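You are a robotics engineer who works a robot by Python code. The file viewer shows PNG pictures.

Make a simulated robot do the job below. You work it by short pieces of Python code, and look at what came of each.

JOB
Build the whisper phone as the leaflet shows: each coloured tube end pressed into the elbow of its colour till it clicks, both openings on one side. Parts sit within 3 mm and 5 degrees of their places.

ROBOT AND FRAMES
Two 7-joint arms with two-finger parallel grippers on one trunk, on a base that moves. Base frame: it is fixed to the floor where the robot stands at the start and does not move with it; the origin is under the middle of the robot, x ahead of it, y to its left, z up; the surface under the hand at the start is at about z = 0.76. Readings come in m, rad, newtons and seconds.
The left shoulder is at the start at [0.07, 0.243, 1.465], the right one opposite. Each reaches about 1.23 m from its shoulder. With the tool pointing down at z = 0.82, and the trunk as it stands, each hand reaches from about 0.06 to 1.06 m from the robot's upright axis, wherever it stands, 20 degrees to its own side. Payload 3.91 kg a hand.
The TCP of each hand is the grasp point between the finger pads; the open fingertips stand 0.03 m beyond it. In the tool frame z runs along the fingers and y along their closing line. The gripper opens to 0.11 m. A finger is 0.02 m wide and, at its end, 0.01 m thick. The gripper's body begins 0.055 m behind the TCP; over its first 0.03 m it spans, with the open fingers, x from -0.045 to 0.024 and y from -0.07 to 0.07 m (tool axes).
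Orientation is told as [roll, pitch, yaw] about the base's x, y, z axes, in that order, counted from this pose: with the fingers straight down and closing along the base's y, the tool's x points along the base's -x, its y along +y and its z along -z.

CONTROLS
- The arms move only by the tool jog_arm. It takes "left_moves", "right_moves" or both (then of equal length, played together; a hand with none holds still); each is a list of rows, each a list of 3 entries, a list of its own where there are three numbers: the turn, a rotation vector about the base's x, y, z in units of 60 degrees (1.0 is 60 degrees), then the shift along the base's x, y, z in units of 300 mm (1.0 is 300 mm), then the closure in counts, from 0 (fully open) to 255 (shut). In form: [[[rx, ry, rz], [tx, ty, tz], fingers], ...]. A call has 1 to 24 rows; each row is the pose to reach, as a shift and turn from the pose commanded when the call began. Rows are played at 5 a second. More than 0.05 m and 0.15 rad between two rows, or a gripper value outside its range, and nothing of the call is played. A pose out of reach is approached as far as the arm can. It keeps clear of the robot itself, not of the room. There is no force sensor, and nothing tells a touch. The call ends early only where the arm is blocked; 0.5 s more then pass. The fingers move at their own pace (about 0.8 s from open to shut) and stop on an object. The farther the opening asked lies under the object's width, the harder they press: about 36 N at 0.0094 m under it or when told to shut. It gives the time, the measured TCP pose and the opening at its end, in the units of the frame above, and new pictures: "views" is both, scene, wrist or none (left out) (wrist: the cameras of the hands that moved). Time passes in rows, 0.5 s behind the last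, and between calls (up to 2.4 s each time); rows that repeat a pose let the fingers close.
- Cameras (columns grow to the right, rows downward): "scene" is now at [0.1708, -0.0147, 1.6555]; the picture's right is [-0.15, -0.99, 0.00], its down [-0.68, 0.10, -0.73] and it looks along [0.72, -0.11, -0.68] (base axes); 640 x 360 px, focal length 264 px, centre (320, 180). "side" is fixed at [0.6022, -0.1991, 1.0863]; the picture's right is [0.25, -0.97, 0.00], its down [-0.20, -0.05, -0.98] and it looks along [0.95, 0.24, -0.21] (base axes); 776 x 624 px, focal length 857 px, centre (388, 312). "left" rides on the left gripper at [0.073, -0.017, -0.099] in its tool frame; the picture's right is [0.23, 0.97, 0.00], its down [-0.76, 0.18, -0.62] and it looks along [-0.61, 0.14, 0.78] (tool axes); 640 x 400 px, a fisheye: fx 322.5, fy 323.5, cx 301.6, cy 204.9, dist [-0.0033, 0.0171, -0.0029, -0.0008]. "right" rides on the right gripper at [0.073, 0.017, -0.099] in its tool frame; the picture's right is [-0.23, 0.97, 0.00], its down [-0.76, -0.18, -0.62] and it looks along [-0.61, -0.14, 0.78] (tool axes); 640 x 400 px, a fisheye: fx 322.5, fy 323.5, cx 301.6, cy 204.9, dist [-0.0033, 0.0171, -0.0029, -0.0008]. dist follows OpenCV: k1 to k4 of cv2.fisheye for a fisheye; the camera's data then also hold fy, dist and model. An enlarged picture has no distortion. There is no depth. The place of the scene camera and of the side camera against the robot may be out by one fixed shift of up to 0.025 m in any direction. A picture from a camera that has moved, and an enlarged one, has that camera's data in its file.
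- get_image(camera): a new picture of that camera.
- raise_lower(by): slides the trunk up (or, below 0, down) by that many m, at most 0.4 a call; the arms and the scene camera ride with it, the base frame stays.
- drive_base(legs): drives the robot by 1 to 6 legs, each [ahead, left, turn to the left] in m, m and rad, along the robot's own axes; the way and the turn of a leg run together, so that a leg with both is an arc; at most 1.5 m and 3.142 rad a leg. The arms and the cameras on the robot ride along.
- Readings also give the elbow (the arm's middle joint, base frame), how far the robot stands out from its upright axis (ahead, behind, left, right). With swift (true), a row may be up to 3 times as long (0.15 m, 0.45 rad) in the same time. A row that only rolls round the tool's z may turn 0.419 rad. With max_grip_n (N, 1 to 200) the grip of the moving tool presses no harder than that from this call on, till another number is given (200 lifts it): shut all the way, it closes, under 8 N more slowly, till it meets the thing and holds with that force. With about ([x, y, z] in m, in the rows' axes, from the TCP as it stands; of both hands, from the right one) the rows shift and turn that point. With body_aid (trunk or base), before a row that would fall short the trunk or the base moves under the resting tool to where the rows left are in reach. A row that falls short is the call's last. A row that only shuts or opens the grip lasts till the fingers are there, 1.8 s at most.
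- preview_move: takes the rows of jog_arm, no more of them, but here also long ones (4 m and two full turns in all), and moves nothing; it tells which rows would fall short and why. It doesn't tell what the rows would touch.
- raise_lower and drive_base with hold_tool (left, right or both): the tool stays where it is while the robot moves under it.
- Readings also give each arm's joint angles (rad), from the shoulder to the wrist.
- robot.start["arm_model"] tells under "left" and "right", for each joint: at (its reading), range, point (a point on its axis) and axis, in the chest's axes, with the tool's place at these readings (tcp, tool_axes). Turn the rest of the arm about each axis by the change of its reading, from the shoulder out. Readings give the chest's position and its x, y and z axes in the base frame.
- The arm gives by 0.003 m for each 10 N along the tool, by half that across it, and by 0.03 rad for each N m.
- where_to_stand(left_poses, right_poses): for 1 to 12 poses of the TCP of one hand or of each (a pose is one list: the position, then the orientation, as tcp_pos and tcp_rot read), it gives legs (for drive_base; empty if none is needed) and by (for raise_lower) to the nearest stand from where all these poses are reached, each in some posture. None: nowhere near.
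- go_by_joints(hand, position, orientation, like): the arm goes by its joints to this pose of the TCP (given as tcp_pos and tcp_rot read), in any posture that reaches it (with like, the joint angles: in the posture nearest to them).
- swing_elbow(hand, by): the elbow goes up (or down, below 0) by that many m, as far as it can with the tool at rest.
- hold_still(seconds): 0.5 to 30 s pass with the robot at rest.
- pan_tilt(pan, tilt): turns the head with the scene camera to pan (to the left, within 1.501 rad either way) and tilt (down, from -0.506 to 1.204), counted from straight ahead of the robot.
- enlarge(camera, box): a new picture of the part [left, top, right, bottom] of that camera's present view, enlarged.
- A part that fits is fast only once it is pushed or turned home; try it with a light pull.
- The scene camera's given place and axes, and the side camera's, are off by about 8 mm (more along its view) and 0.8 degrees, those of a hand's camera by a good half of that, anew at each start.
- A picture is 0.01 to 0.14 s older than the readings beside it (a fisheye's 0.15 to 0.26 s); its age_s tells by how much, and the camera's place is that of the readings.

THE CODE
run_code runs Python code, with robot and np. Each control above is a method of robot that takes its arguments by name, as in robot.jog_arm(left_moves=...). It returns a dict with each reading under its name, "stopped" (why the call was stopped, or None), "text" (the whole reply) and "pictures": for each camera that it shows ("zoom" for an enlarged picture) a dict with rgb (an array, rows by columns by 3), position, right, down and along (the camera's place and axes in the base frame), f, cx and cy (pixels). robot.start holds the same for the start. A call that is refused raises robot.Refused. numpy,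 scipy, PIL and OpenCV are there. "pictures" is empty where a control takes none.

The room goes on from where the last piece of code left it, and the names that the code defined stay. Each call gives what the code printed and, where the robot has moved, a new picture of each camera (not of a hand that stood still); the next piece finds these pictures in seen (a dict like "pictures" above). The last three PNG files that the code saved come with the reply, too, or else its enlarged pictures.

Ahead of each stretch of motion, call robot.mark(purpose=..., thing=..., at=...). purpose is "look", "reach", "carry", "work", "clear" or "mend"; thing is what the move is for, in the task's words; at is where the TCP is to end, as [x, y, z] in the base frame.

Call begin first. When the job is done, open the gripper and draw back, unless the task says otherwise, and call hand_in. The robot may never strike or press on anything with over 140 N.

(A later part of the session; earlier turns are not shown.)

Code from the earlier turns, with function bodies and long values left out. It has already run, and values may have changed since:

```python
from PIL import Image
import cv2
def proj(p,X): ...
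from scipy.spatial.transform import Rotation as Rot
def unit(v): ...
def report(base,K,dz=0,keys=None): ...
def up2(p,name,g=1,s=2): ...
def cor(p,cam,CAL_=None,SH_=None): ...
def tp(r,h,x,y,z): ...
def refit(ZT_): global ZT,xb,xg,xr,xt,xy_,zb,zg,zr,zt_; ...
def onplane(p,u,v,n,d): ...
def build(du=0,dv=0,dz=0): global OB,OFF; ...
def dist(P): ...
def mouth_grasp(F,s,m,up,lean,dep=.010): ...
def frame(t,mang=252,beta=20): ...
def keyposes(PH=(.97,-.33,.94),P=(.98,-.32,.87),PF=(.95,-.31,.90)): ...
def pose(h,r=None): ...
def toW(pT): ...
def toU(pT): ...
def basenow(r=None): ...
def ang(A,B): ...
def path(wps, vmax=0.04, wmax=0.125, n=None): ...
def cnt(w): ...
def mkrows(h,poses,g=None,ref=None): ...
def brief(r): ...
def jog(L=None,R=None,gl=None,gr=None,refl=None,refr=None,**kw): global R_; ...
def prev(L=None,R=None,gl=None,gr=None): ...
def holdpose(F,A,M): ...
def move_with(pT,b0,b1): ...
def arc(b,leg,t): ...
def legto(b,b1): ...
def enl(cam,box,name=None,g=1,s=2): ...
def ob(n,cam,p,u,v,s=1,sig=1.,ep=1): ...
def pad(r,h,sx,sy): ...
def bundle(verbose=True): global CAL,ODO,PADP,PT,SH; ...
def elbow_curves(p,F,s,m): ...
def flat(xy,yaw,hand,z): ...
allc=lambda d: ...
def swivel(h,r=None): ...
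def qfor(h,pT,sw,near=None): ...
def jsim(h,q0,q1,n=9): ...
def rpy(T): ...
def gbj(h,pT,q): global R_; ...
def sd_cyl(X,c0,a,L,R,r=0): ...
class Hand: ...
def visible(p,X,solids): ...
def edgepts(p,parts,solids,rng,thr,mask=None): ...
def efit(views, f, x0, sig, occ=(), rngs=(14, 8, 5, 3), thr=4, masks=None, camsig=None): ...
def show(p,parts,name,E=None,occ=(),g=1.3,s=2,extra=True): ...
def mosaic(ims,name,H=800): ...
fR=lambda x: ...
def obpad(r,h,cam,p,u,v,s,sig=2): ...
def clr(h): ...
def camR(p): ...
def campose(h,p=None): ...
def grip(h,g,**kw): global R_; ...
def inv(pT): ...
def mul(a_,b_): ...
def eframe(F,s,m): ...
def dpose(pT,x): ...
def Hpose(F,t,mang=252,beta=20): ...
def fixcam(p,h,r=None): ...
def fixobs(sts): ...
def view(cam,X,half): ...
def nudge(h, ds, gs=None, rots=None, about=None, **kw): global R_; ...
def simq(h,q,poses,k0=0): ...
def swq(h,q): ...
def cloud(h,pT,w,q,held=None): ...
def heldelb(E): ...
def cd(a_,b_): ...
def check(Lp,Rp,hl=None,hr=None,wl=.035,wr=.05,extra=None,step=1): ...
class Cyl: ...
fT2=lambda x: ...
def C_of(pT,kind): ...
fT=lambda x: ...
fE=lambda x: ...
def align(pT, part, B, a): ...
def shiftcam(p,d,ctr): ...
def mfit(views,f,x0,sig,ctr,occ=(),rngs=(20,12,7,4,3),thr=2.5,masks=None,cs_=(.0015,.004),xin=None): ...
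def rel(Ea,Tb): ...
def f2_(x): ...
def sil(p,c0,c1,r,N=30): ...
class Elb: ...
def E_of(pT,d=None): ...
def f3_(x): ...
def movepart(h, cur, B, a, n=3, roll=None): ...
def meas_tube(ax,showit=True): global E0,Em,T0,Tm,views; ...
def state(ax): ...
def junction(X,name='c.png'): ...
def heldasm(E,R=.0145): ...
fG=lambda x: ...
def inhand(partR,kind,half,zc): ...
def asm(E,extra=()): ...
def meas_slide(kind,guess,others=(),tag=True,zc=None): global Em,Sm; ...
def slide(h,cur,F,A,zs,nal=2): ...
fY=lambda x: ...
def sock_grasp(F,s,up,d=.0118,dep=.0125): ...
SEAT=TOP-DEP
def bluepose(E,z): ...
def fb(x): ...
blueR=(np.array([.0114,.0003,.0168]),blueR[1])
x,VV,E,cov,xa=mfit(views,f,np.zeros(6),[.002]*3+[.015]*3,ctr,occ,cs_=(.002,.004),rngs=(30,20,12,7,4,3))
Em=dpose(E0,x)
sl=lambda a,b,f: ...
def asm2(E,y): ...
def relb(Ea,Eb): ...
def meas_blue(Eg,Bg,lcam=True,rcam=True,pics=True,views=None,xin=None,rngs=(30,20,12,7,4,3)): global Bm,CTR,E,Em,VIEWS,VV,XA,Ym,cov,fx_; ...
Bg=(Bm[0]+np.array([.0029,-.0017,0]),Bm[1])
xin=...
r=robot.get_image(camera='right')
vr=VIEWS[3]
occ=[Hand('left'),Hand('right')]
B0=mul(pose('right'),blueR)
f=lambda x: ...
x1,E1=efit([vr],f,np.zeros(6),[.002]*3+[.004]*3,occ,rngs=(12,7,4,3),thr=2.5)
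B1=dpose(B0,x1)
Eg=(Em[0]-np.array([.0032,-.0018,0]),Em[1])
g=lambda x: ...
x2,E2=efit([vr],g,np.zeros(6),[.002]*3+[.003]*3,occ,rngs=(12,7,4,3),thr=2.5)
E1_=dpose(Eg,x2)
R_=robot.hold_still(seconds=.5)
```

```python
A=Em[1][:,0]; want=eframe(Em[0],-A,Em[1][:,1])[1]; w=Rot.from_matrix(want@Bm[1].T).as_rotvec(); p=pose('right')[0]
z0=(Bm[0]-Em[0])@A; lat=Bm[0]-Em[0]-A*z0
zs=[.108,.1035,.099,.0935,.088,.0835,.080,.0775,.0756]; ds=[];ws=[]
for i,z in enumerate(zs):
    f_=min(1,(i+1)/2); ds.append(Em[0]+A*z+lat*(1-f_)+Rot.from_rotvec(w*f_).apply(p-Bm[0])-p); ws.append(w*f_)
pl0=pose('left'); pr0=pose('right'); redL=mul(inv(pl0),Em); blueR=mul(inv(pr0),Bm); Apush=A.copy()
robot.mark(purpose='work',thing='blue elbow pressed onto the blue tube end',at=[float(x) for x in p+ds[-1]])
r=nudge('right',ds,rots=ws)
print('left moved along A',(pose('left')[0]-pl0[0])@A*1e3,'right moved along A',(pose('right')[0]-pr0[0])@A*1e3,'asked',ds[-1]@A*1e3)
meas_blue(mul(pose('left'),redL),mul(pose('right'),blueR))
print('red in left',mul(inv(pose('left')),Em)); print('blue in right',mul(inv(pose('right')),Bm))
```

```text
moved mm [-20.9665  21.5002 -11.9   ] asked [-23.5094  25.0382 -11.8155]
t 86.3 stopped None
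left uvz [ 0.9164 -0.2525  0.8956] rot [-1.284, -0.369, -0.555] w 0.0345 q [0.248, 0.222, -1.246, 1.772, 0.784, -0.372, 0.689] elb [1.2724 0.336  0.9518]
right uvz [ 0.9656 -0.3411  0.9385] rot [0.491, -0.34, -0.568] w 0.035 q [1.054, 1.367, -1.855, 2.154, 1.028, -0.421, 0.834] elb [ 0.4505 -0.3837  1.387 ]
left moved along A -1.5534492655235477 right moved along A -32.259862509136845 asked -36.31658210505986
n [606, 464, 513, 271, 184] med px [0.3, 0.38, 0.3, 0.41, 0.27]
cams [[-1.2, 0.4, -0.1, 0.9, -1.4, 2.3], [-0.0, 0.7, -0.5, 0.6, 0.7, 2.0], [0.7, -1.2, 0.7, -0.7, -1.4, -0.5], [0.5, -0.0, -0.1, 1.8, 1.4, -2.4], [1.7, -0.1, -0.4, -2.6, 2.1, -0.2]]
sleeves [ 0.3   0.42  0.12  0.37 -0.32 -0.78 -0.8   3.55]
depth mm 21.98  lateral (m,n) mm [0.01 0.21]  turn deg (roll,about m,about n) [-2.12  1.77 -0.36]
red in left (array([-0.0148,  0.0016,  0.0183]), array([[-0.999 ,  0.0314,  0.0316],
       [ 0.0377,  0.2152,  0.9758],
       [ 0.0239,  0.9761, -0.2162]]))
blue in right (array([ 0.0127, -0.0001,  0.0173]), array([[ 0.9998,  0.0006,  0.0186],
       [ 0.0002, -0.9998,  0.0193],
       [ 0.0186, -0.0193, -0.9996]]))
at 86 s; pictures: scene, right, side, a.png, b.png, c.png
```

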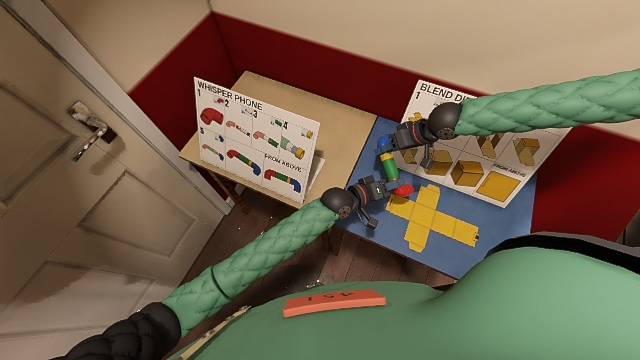

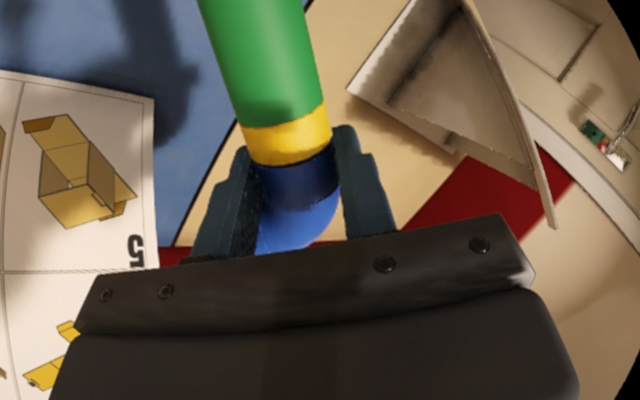

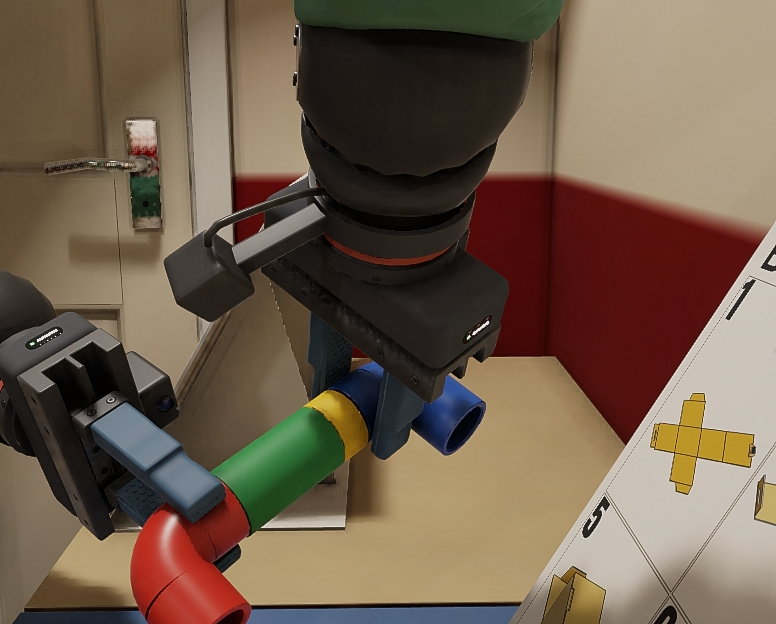

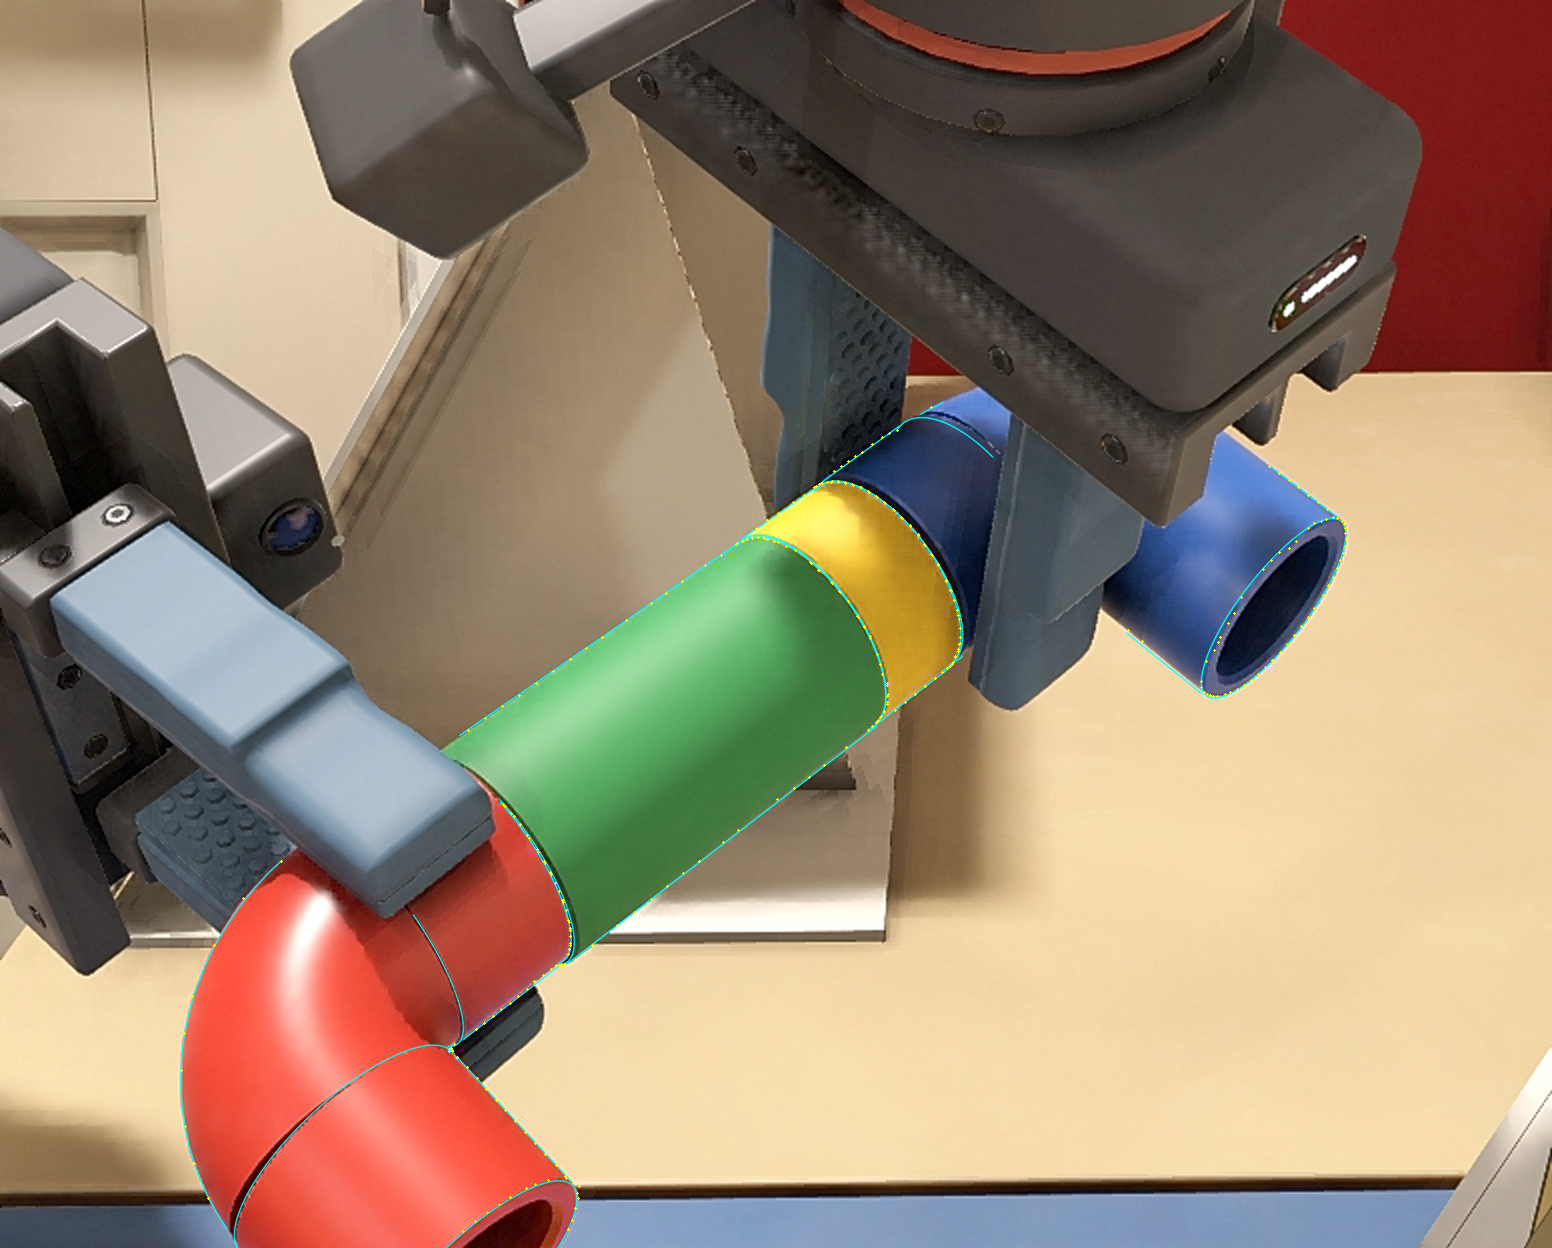

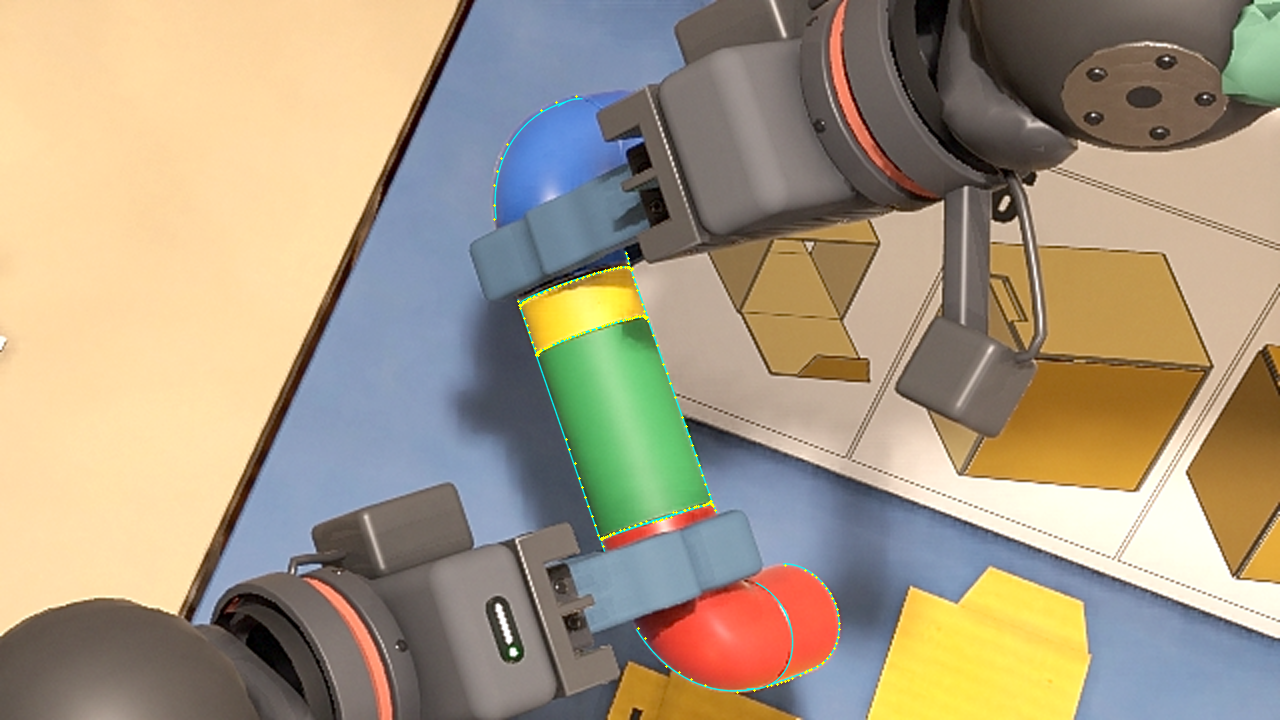

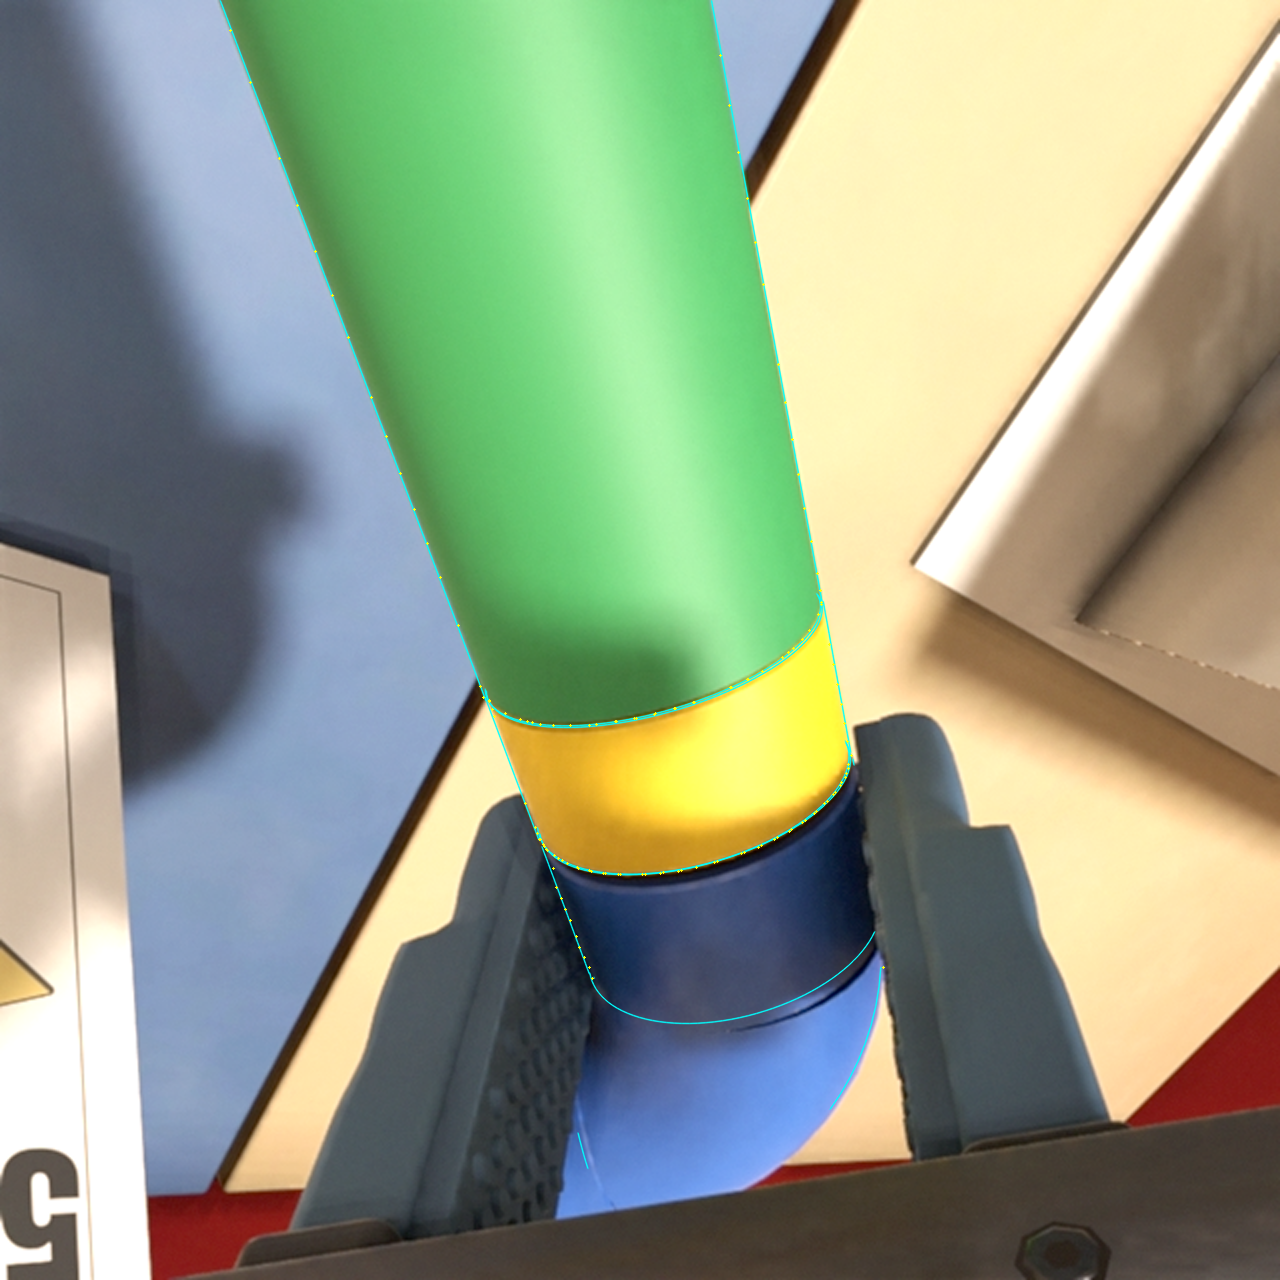

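```python
pa=view('side',Bm[0],.028); pb=view('side',Em[0],.028); pc=view('right',Bm[0],.03)
br=lambda p,g=1.4:np.clip(255*(p['rgb']/255.)**.6*g,0,255).astype(np.uint8)
Image.fromarray(br(pa)).save('a.png'); Image.fromarray(br(pb,1.1)).save('b.png'); Image.fromarray(br(pc)).save('c.png')
```

```text
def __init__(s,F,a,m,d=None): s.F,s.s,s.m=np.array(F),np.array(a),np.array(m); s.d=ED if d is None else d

at 86 s; pictures: a.png, b.png, c.png
```

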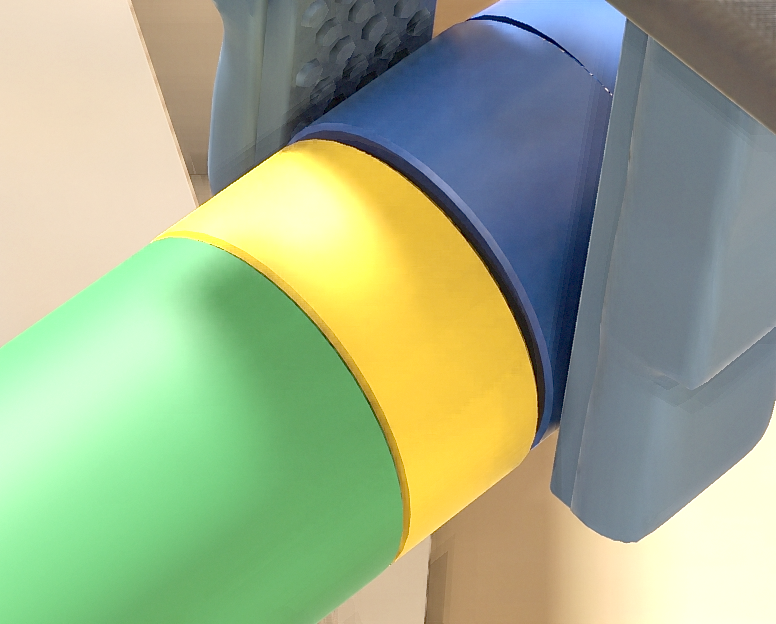

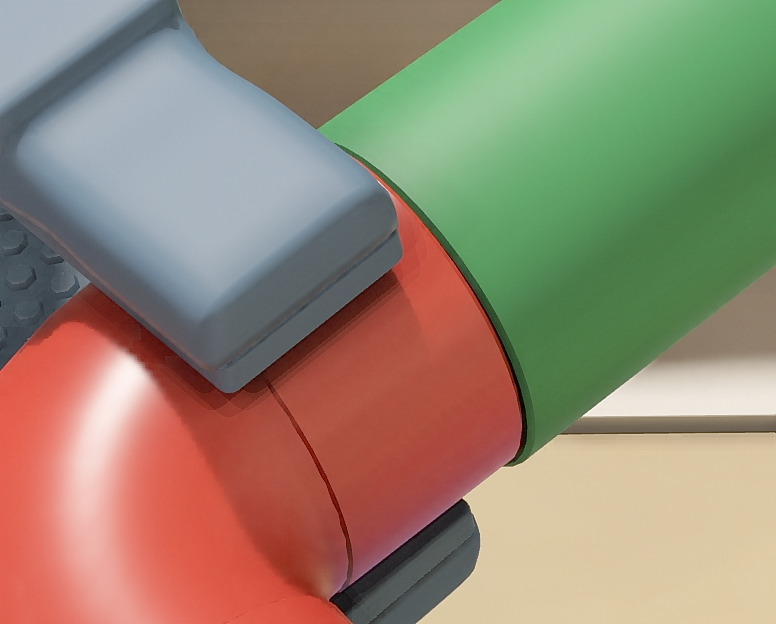

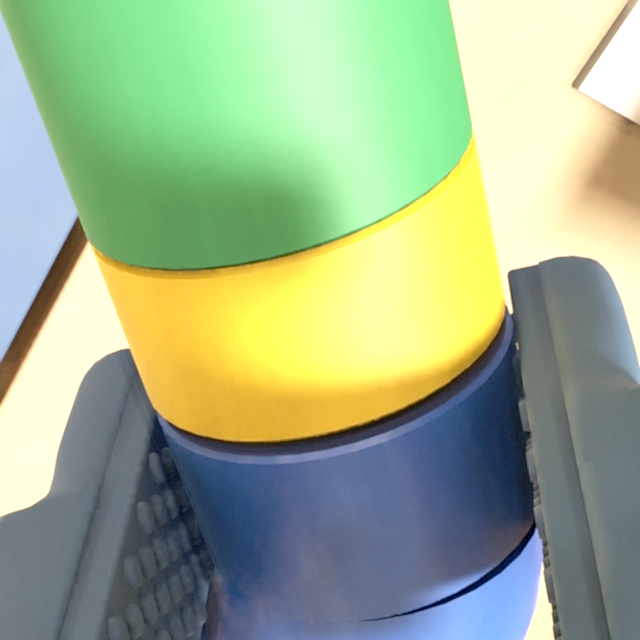

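```python
class Elb2(Elb):
    def curves(s,p):
        c=Elb.curves(s,p); return c[:-2]+c[-1:]
E2_of=lambda pT:Elb2(pT[0],pT[1][:,0],pT[1][:,1])
def meas2(Eg,Bg,views,pics=True,rngs=(14,10,7,4,3),extra_occ=True):
    global Em,Bm,Ym,cov,VV,E,fx_
    A=Eg[1][:,0]; ctr=Eg[0]+A*.04+Eg[1][:,1]*.012; occ=[Hand('left'),Hand('right')]
    f=lambda x:[E2_of(dpose(Eg,x[:6]))]+asm2(dpose(Eg,x[:6]),x[12:])[2:]+[E2_of(dpose(Bg,x[6:12]))]
    x,VV,E,cov,XA=mfit(views,f,np.zeros(20),[.002]*3+[.015]*3+[.003]*3+[.03]*3+[.0007]*4+[.0008]*2+[.006]*2,ctr,occ,cs_=(.002,.004),rngs=rngs)
    Em,Bm,Ym=dpose(Eg,x[:6]),dpose(Bg,x[6:12]),x[12:]; print('sleeves',(Ym*1e3).round(2)); relb(Em,Bm); fx_=f(x)
    if pics:
        for i,nm in zip(pics if isinstance(pics,tuple) else (0,2,3),'abc'): Image.fromarray(show(VV[i],fx_,None,E[i],occ,s=2)).save(nm+'.png')
Eg=Em; Bg=eframe(Em[0]+Em[1][:,0]*(SEAT-.001),-Em[1][:,0],Em[1][:,1])
V0=VIEWS
meas2(Eg,Bg,V0)
print('red in left',mul(inv(pose('left')),Em)); print('blue in right',mul(inv(pose('right')),Bm))
```

```text
n [514, 386, 415, 242, 156] med px [0.31, 0.45, 0.25, 0.47, 0.36]
cams [[-1.7, 0.3, -0.0, 0.4, -0.6, 0.8], [-0.7, 0.5, -0.3, 0.4, 0.6, 1.5], [0.6, -1.0, 0.8, -0.8, -1.7, 0.4], [0.4, 0.0, -0.1, 1.7, 1.1, -2.7], [1.6, 0.1, -0.4, -1.7, 0.9, -0.4]]
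sleeves [ 0.37  0.42  0.3   0.39 -0.17 -0.66  0.62  3.62]
depth mm 19.95  lateral (m,n) mm [ 0.23 -0.1 ]  turn deg (roll,about m,about n) [ 0.21 -0.43 -0.81]
red in left (array([-0.0146,  0.0016,  0.0182]), array([[-0.9991,  0.0304,  0.0296],
       [ 0.0355,  0.2162,  0.9757],
       [ 0.0233,  0.9759, -0.2171]]))
blue in right (array([ 0.0109, -0.0002,  0.0169]), array([[ 0.9998, -0.0083, -0.0177],
       [-0.0087, -0.9997, -0.0223],
       [-0.0175,  0.0225, -0.9996]]))
at 86 s; pictures: a.png, b.png, c.png
```

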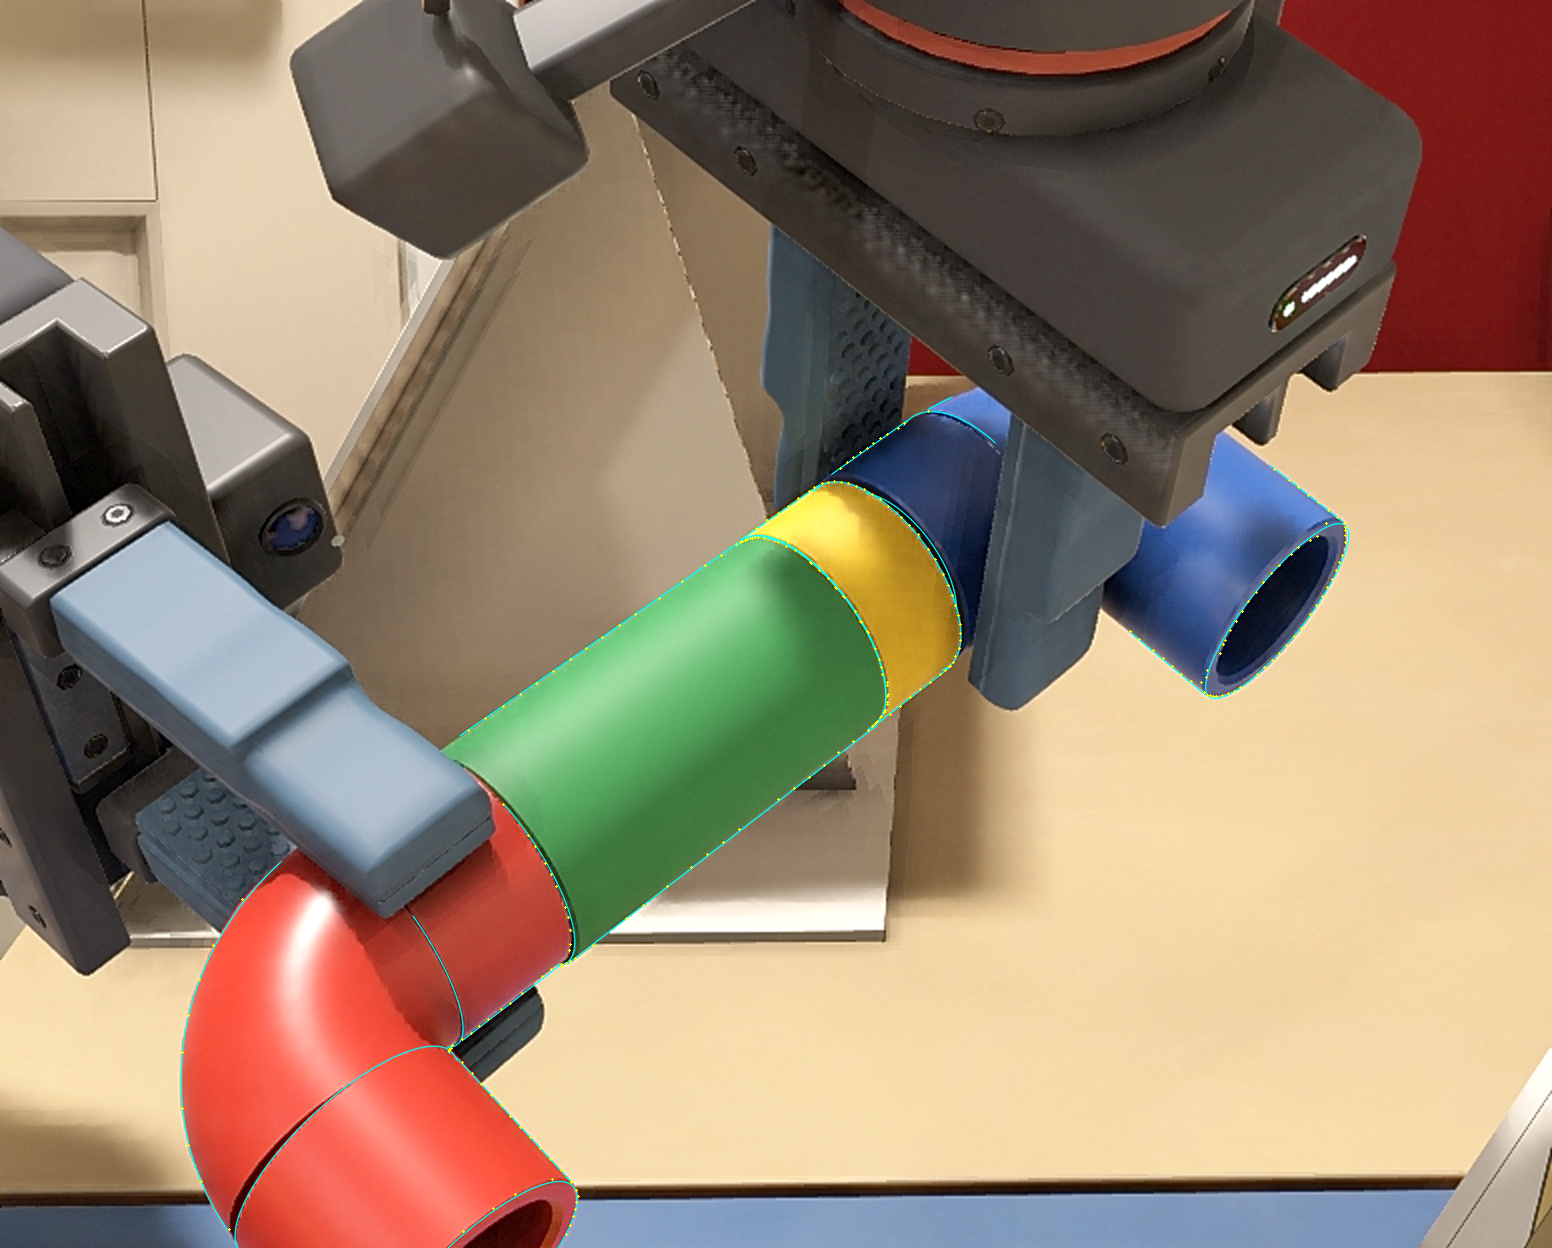

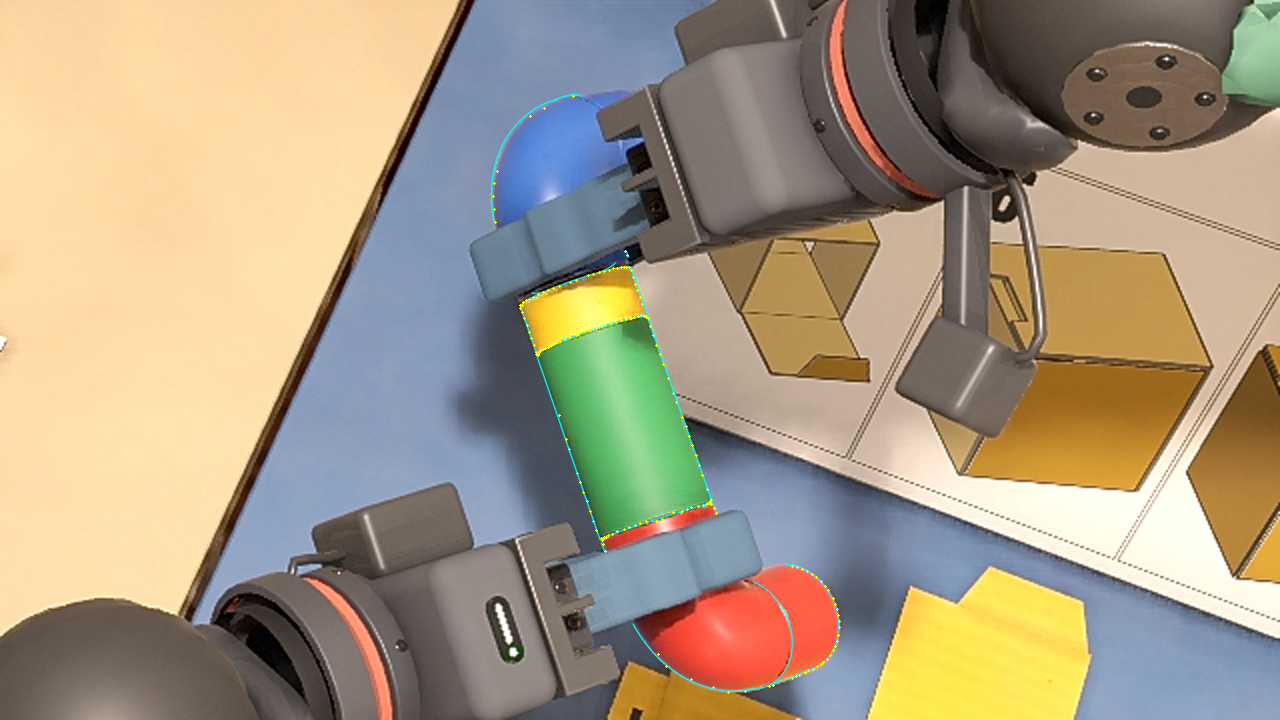

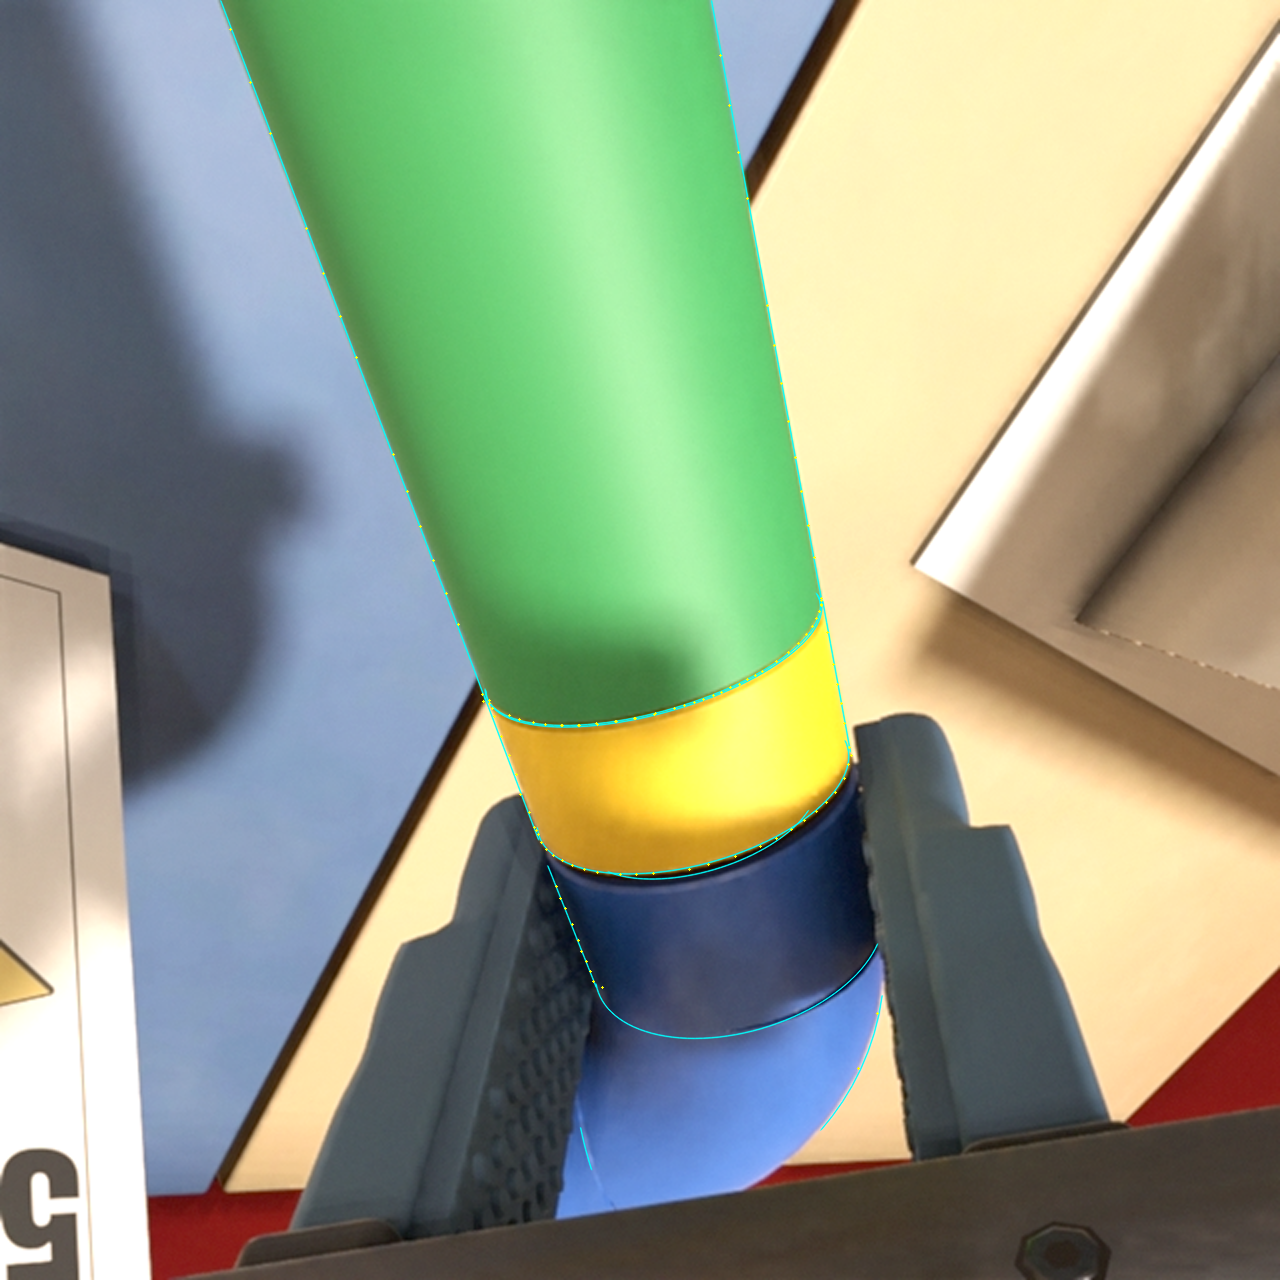

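```python
pl1=pose('left'); pr1=pose('right'); redL=mul(inv(pl1),Em); blueR=mul(inv(pr1),Bm); A=Apush
robot.mark(purpose='work',thing='light pull on the blue elbow',at=[float(x) for x in pr1[0]+A*.008])
r=nudge('right',[A*.004,A*.0075,A*.0095])
print('left moved along A',(pose('left')[0]-pl1[0])@A*1e3,'right moved along A',(pose('right')[0]-pr1[0])@A*1e3)
Eg=mul(pose('left'),redL); Bg=eframe(Eg[0]+Eg[1][:,0]*SEAT,-Eg[1][:,0],Eg[1][:,1]); ctr=Eg[0]+A*.05+Eg[1][:,1]*.012
V1=[view('side',ctr,.115),view('side',Bg[0]+A*.005+Eg[1][:,1]*.015,.055),view('scene',ctr,.115),view('right',Bg[0]-A*.012,.06),view('left',Eg[0]-A*.02,.06)]
meas2(Eg,Bg,V1,pics=False,rngs=(24,14,10,7,4,3))
Image.fromarray(show(VV[0],fx_,None,E[0],[Hand('left'),Hand('right')],s=2)).save('c.png')
pa=view('side',Bm[0],.028); pb=view('side',Em[0],.028)
Image.fromarray(br(pa)).save('a.png'); Image.fromarray(br(pb,1.1)).save('b.png')
```

```text
moved mm [ 3.6709 -5.4676  2.2   ] asked [ 6.2601 -6.466   3.0418]
t 87.1 stopped None
left uvz [ 0.9192 -0.2548  0.8973] rot [-1.287, -0.374, -0.552] w 0.0345 q [0.25, 0.22, -1.244, 1.772, 0.782, -0.368, 0.688] elb [1.2713 0.3318 0.9509]
right uvz [ 0.9693 -0.3466  0.9407] rot [0.49, -0.331, -0.567] w 0.035 q [1.066, 1.361, -1.854, 2.147, 1.065, -0.431, 0.81] elb [ 0.4543 -0.3863  1.3881]
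left moved along A 3.950691047047718 right moved along A 6.8447770664732195
n [549, 360, 426, 231, 157] med px [0.42, 0.47, 0.51, 0.38, 0.32]
cams [[-0.2, 0.5, 0.3, 0.3, 0.3, 1.0], [-0.4, 0.5, 0.3, 0.0, 0.6, 2.5], [1.1, -2.7, -1.0, -1.0, -2.1, 0.2], [-1.0, 1.9, -0.3, 0.9, 0.2, -1.9], [0.9, 0.8, 0.6, -0.8, 0.3, -1.5]]
sleeves [ 0.42  0.29  0.15  0.55  0.5   0.34 -1.59  2.19]
depth mm 18.56  lateral (m,n) mm [0.1  0.13]  turn deg (roll,about m,about n) [ 0.47  0.27 -0.9 ]
at 87 s; pictures: scene, right, side, c.png, a.png, b.png
```

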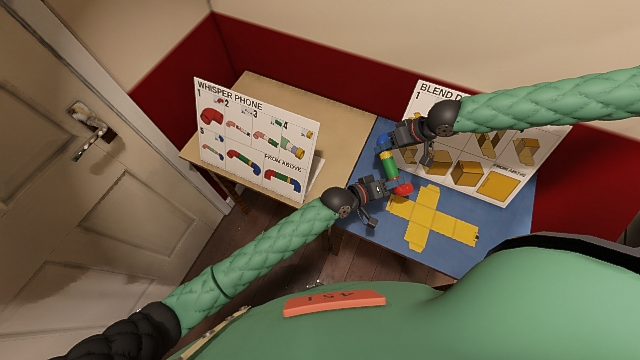

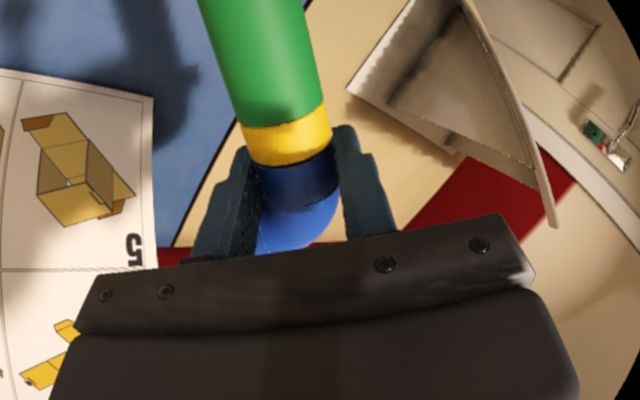

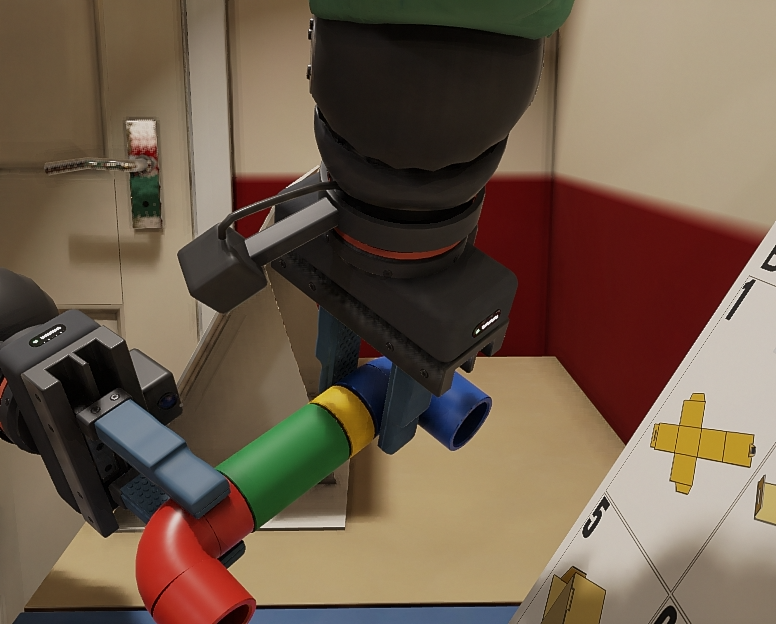

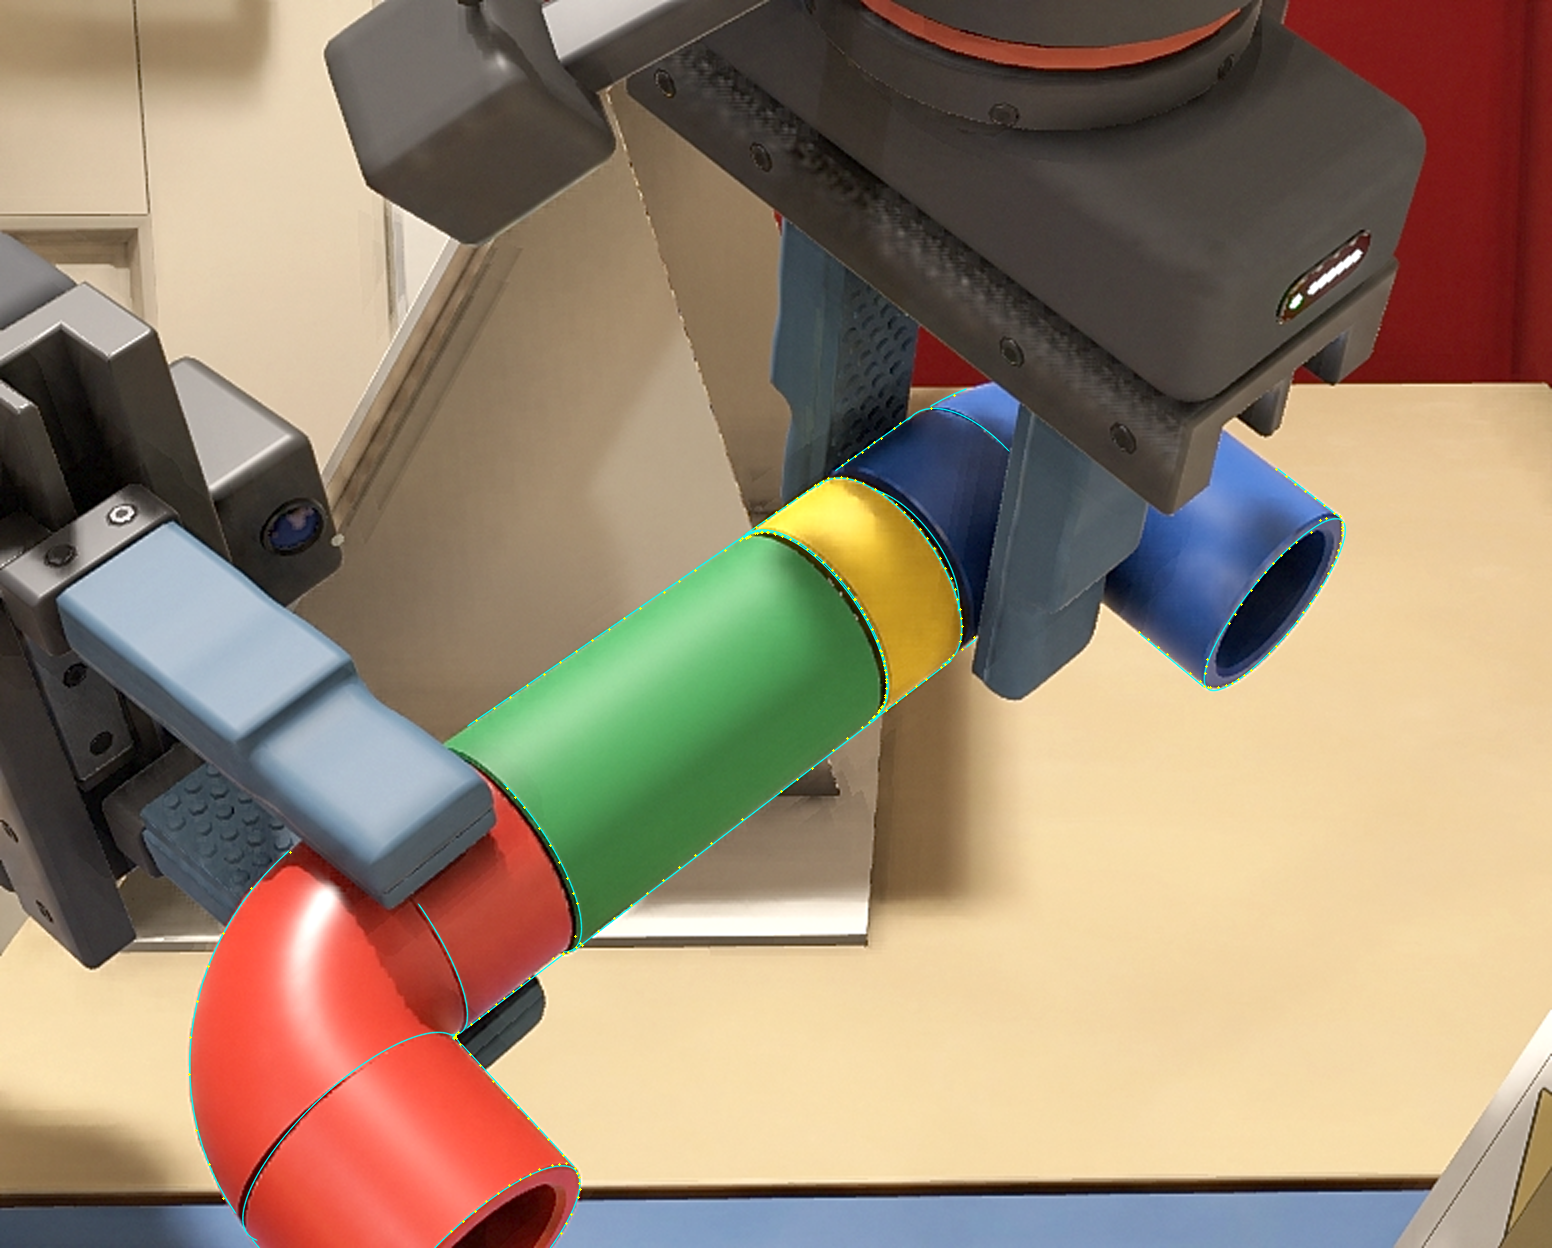

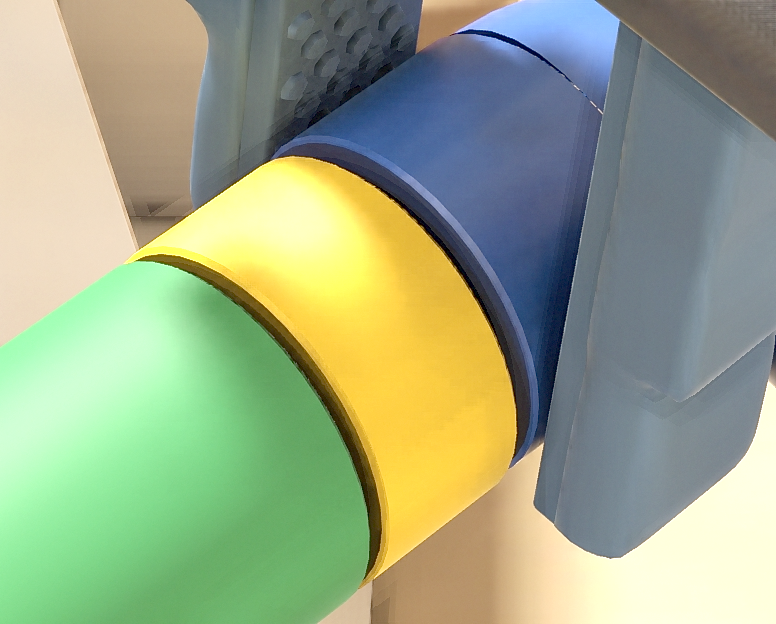

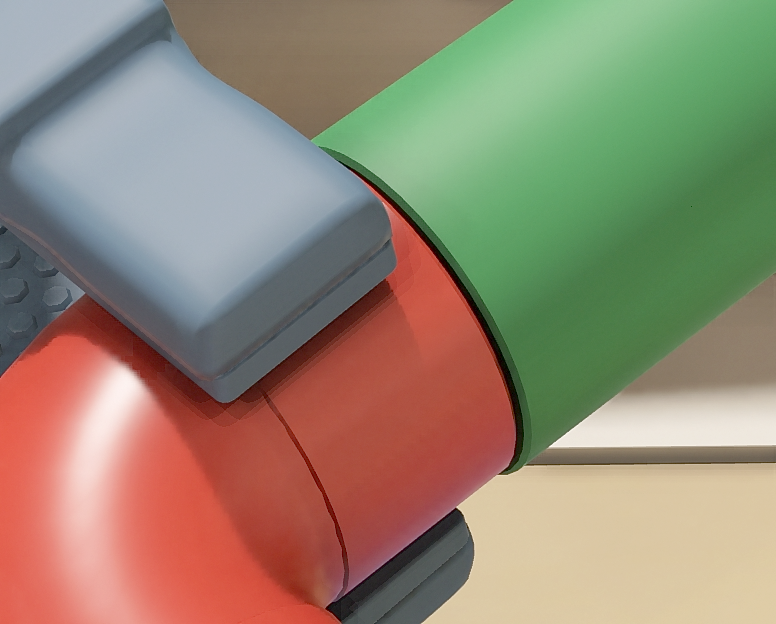

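```python
Epull,Bpull,VVpull,Ypull=Em,Bm,VV,Ym
Eg0=mul(pl1,redL); 
def unwrap(p,E_,R=.018,z0=-.03,z1=.11,a0=-60,a1=60,sc=12):
    A=E_[1][:,0]; v=p['position']-E_[0]; v=unit(v-A*(v@A)); e=np.cross(A,v)
    zs=np.arange(z0,z1,.001/sc); an=np.radians(np.linspace(a0,a1,240))
    P=E_[0]+zs[None,:,None]*A+R*(np.cos(an)[:,None,None]*v+np.sin(an)[:,None,None]*e)
    q=proj(p,P.reshape(-1,3)).reshape(len(an),len(zs),2)-.5
    return cv2.remap(br(p,1.2),q[...,0].astype(np.float32),q[...,1].astype(np.float32),cv2.INTER_CUBIC)
u1=unwrap(VVpull[0],Epull); u1r=unwrap(VVpull[3],Epull,a0=-50,a1=50)
class _R(dict): pass
Rsave=R_
# refit the pushed state with the hands where they stood then
import copy
Rp_=dict(R_); 
for h,pT in(('left',pl1),('right',pr1)):
    pass
ctr=Eg0[0]+Eg0[1][:,0]*.04
Bg0=mul(pr1,blueR)
hl_,hr_=Hand('left'),Hand('right'); hl_.p,hl_.T=pl1; hr_.p,hr_.T=pr1
f=lambda x:[E2_of(dpose(Eg0,x[:6]))]+asm2(dpose(Eg0,x[:6]),x[12:])[2:]+[E2_of(dpose(Bg0,x[6:12]))]
x,VVpush,E_,cov_,XA_=mfit(V0,f,np.zeros(20),[.002]*3+[.015]*3+[.003]*3+[.03]*3+[.0007]*4+[.0008]*2+[.006]*2,ctr,[hl_,hr_],cs_=(.002,.004),rngs=(14,10,7,4,3))
Epush=dpose(Eg0,x[:6]); relb(Epush,dpose(Bg0,x[6:12]))
u0=unwrap(VVpush[0],Epush); u0r=unwrap(VVpush[3],Epush,a0=-50,a1=50)
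im=np.vstack([u0,u1,u0r,u1r])
for z in range(-30,110,5):
    X=int((z+30)*12); 
    for y in(0,240,480,720): cv2.line(im,(X,y+110),(X,y+130),(255,255,255),1)
    cv2.putText(im,str(z),(X+2,14),0,.45,(255,255,255),1)
Image.fromarray(im).save('a.png')
```

```text
n [540, 381, 416, 216, 149] med px [0.31, 0.44, 0.24, 0.45, 0.36]
cams [[-1.8, 0.3, -0.0, 1.3, -1.3, 1.3], [-0.7, 0.5, -0.3, 0.5, 0.7, 1.4], [0.5, -1.0, 0.8, -0.8, -1.7, 0.2], [0.4, -0.0, -0.0, 1.4, 0.6, -2.6], [1.6, 0.2, -0.5, -2.3, 1.6, -0.3]]
depth mm 19.91  lateral (m,n) mm [ 0.29 -0.16]  turn deg (roll,about m,about n) [ 0.3  -0.82 -0.98]
at 87 s; pictures: a.png
```

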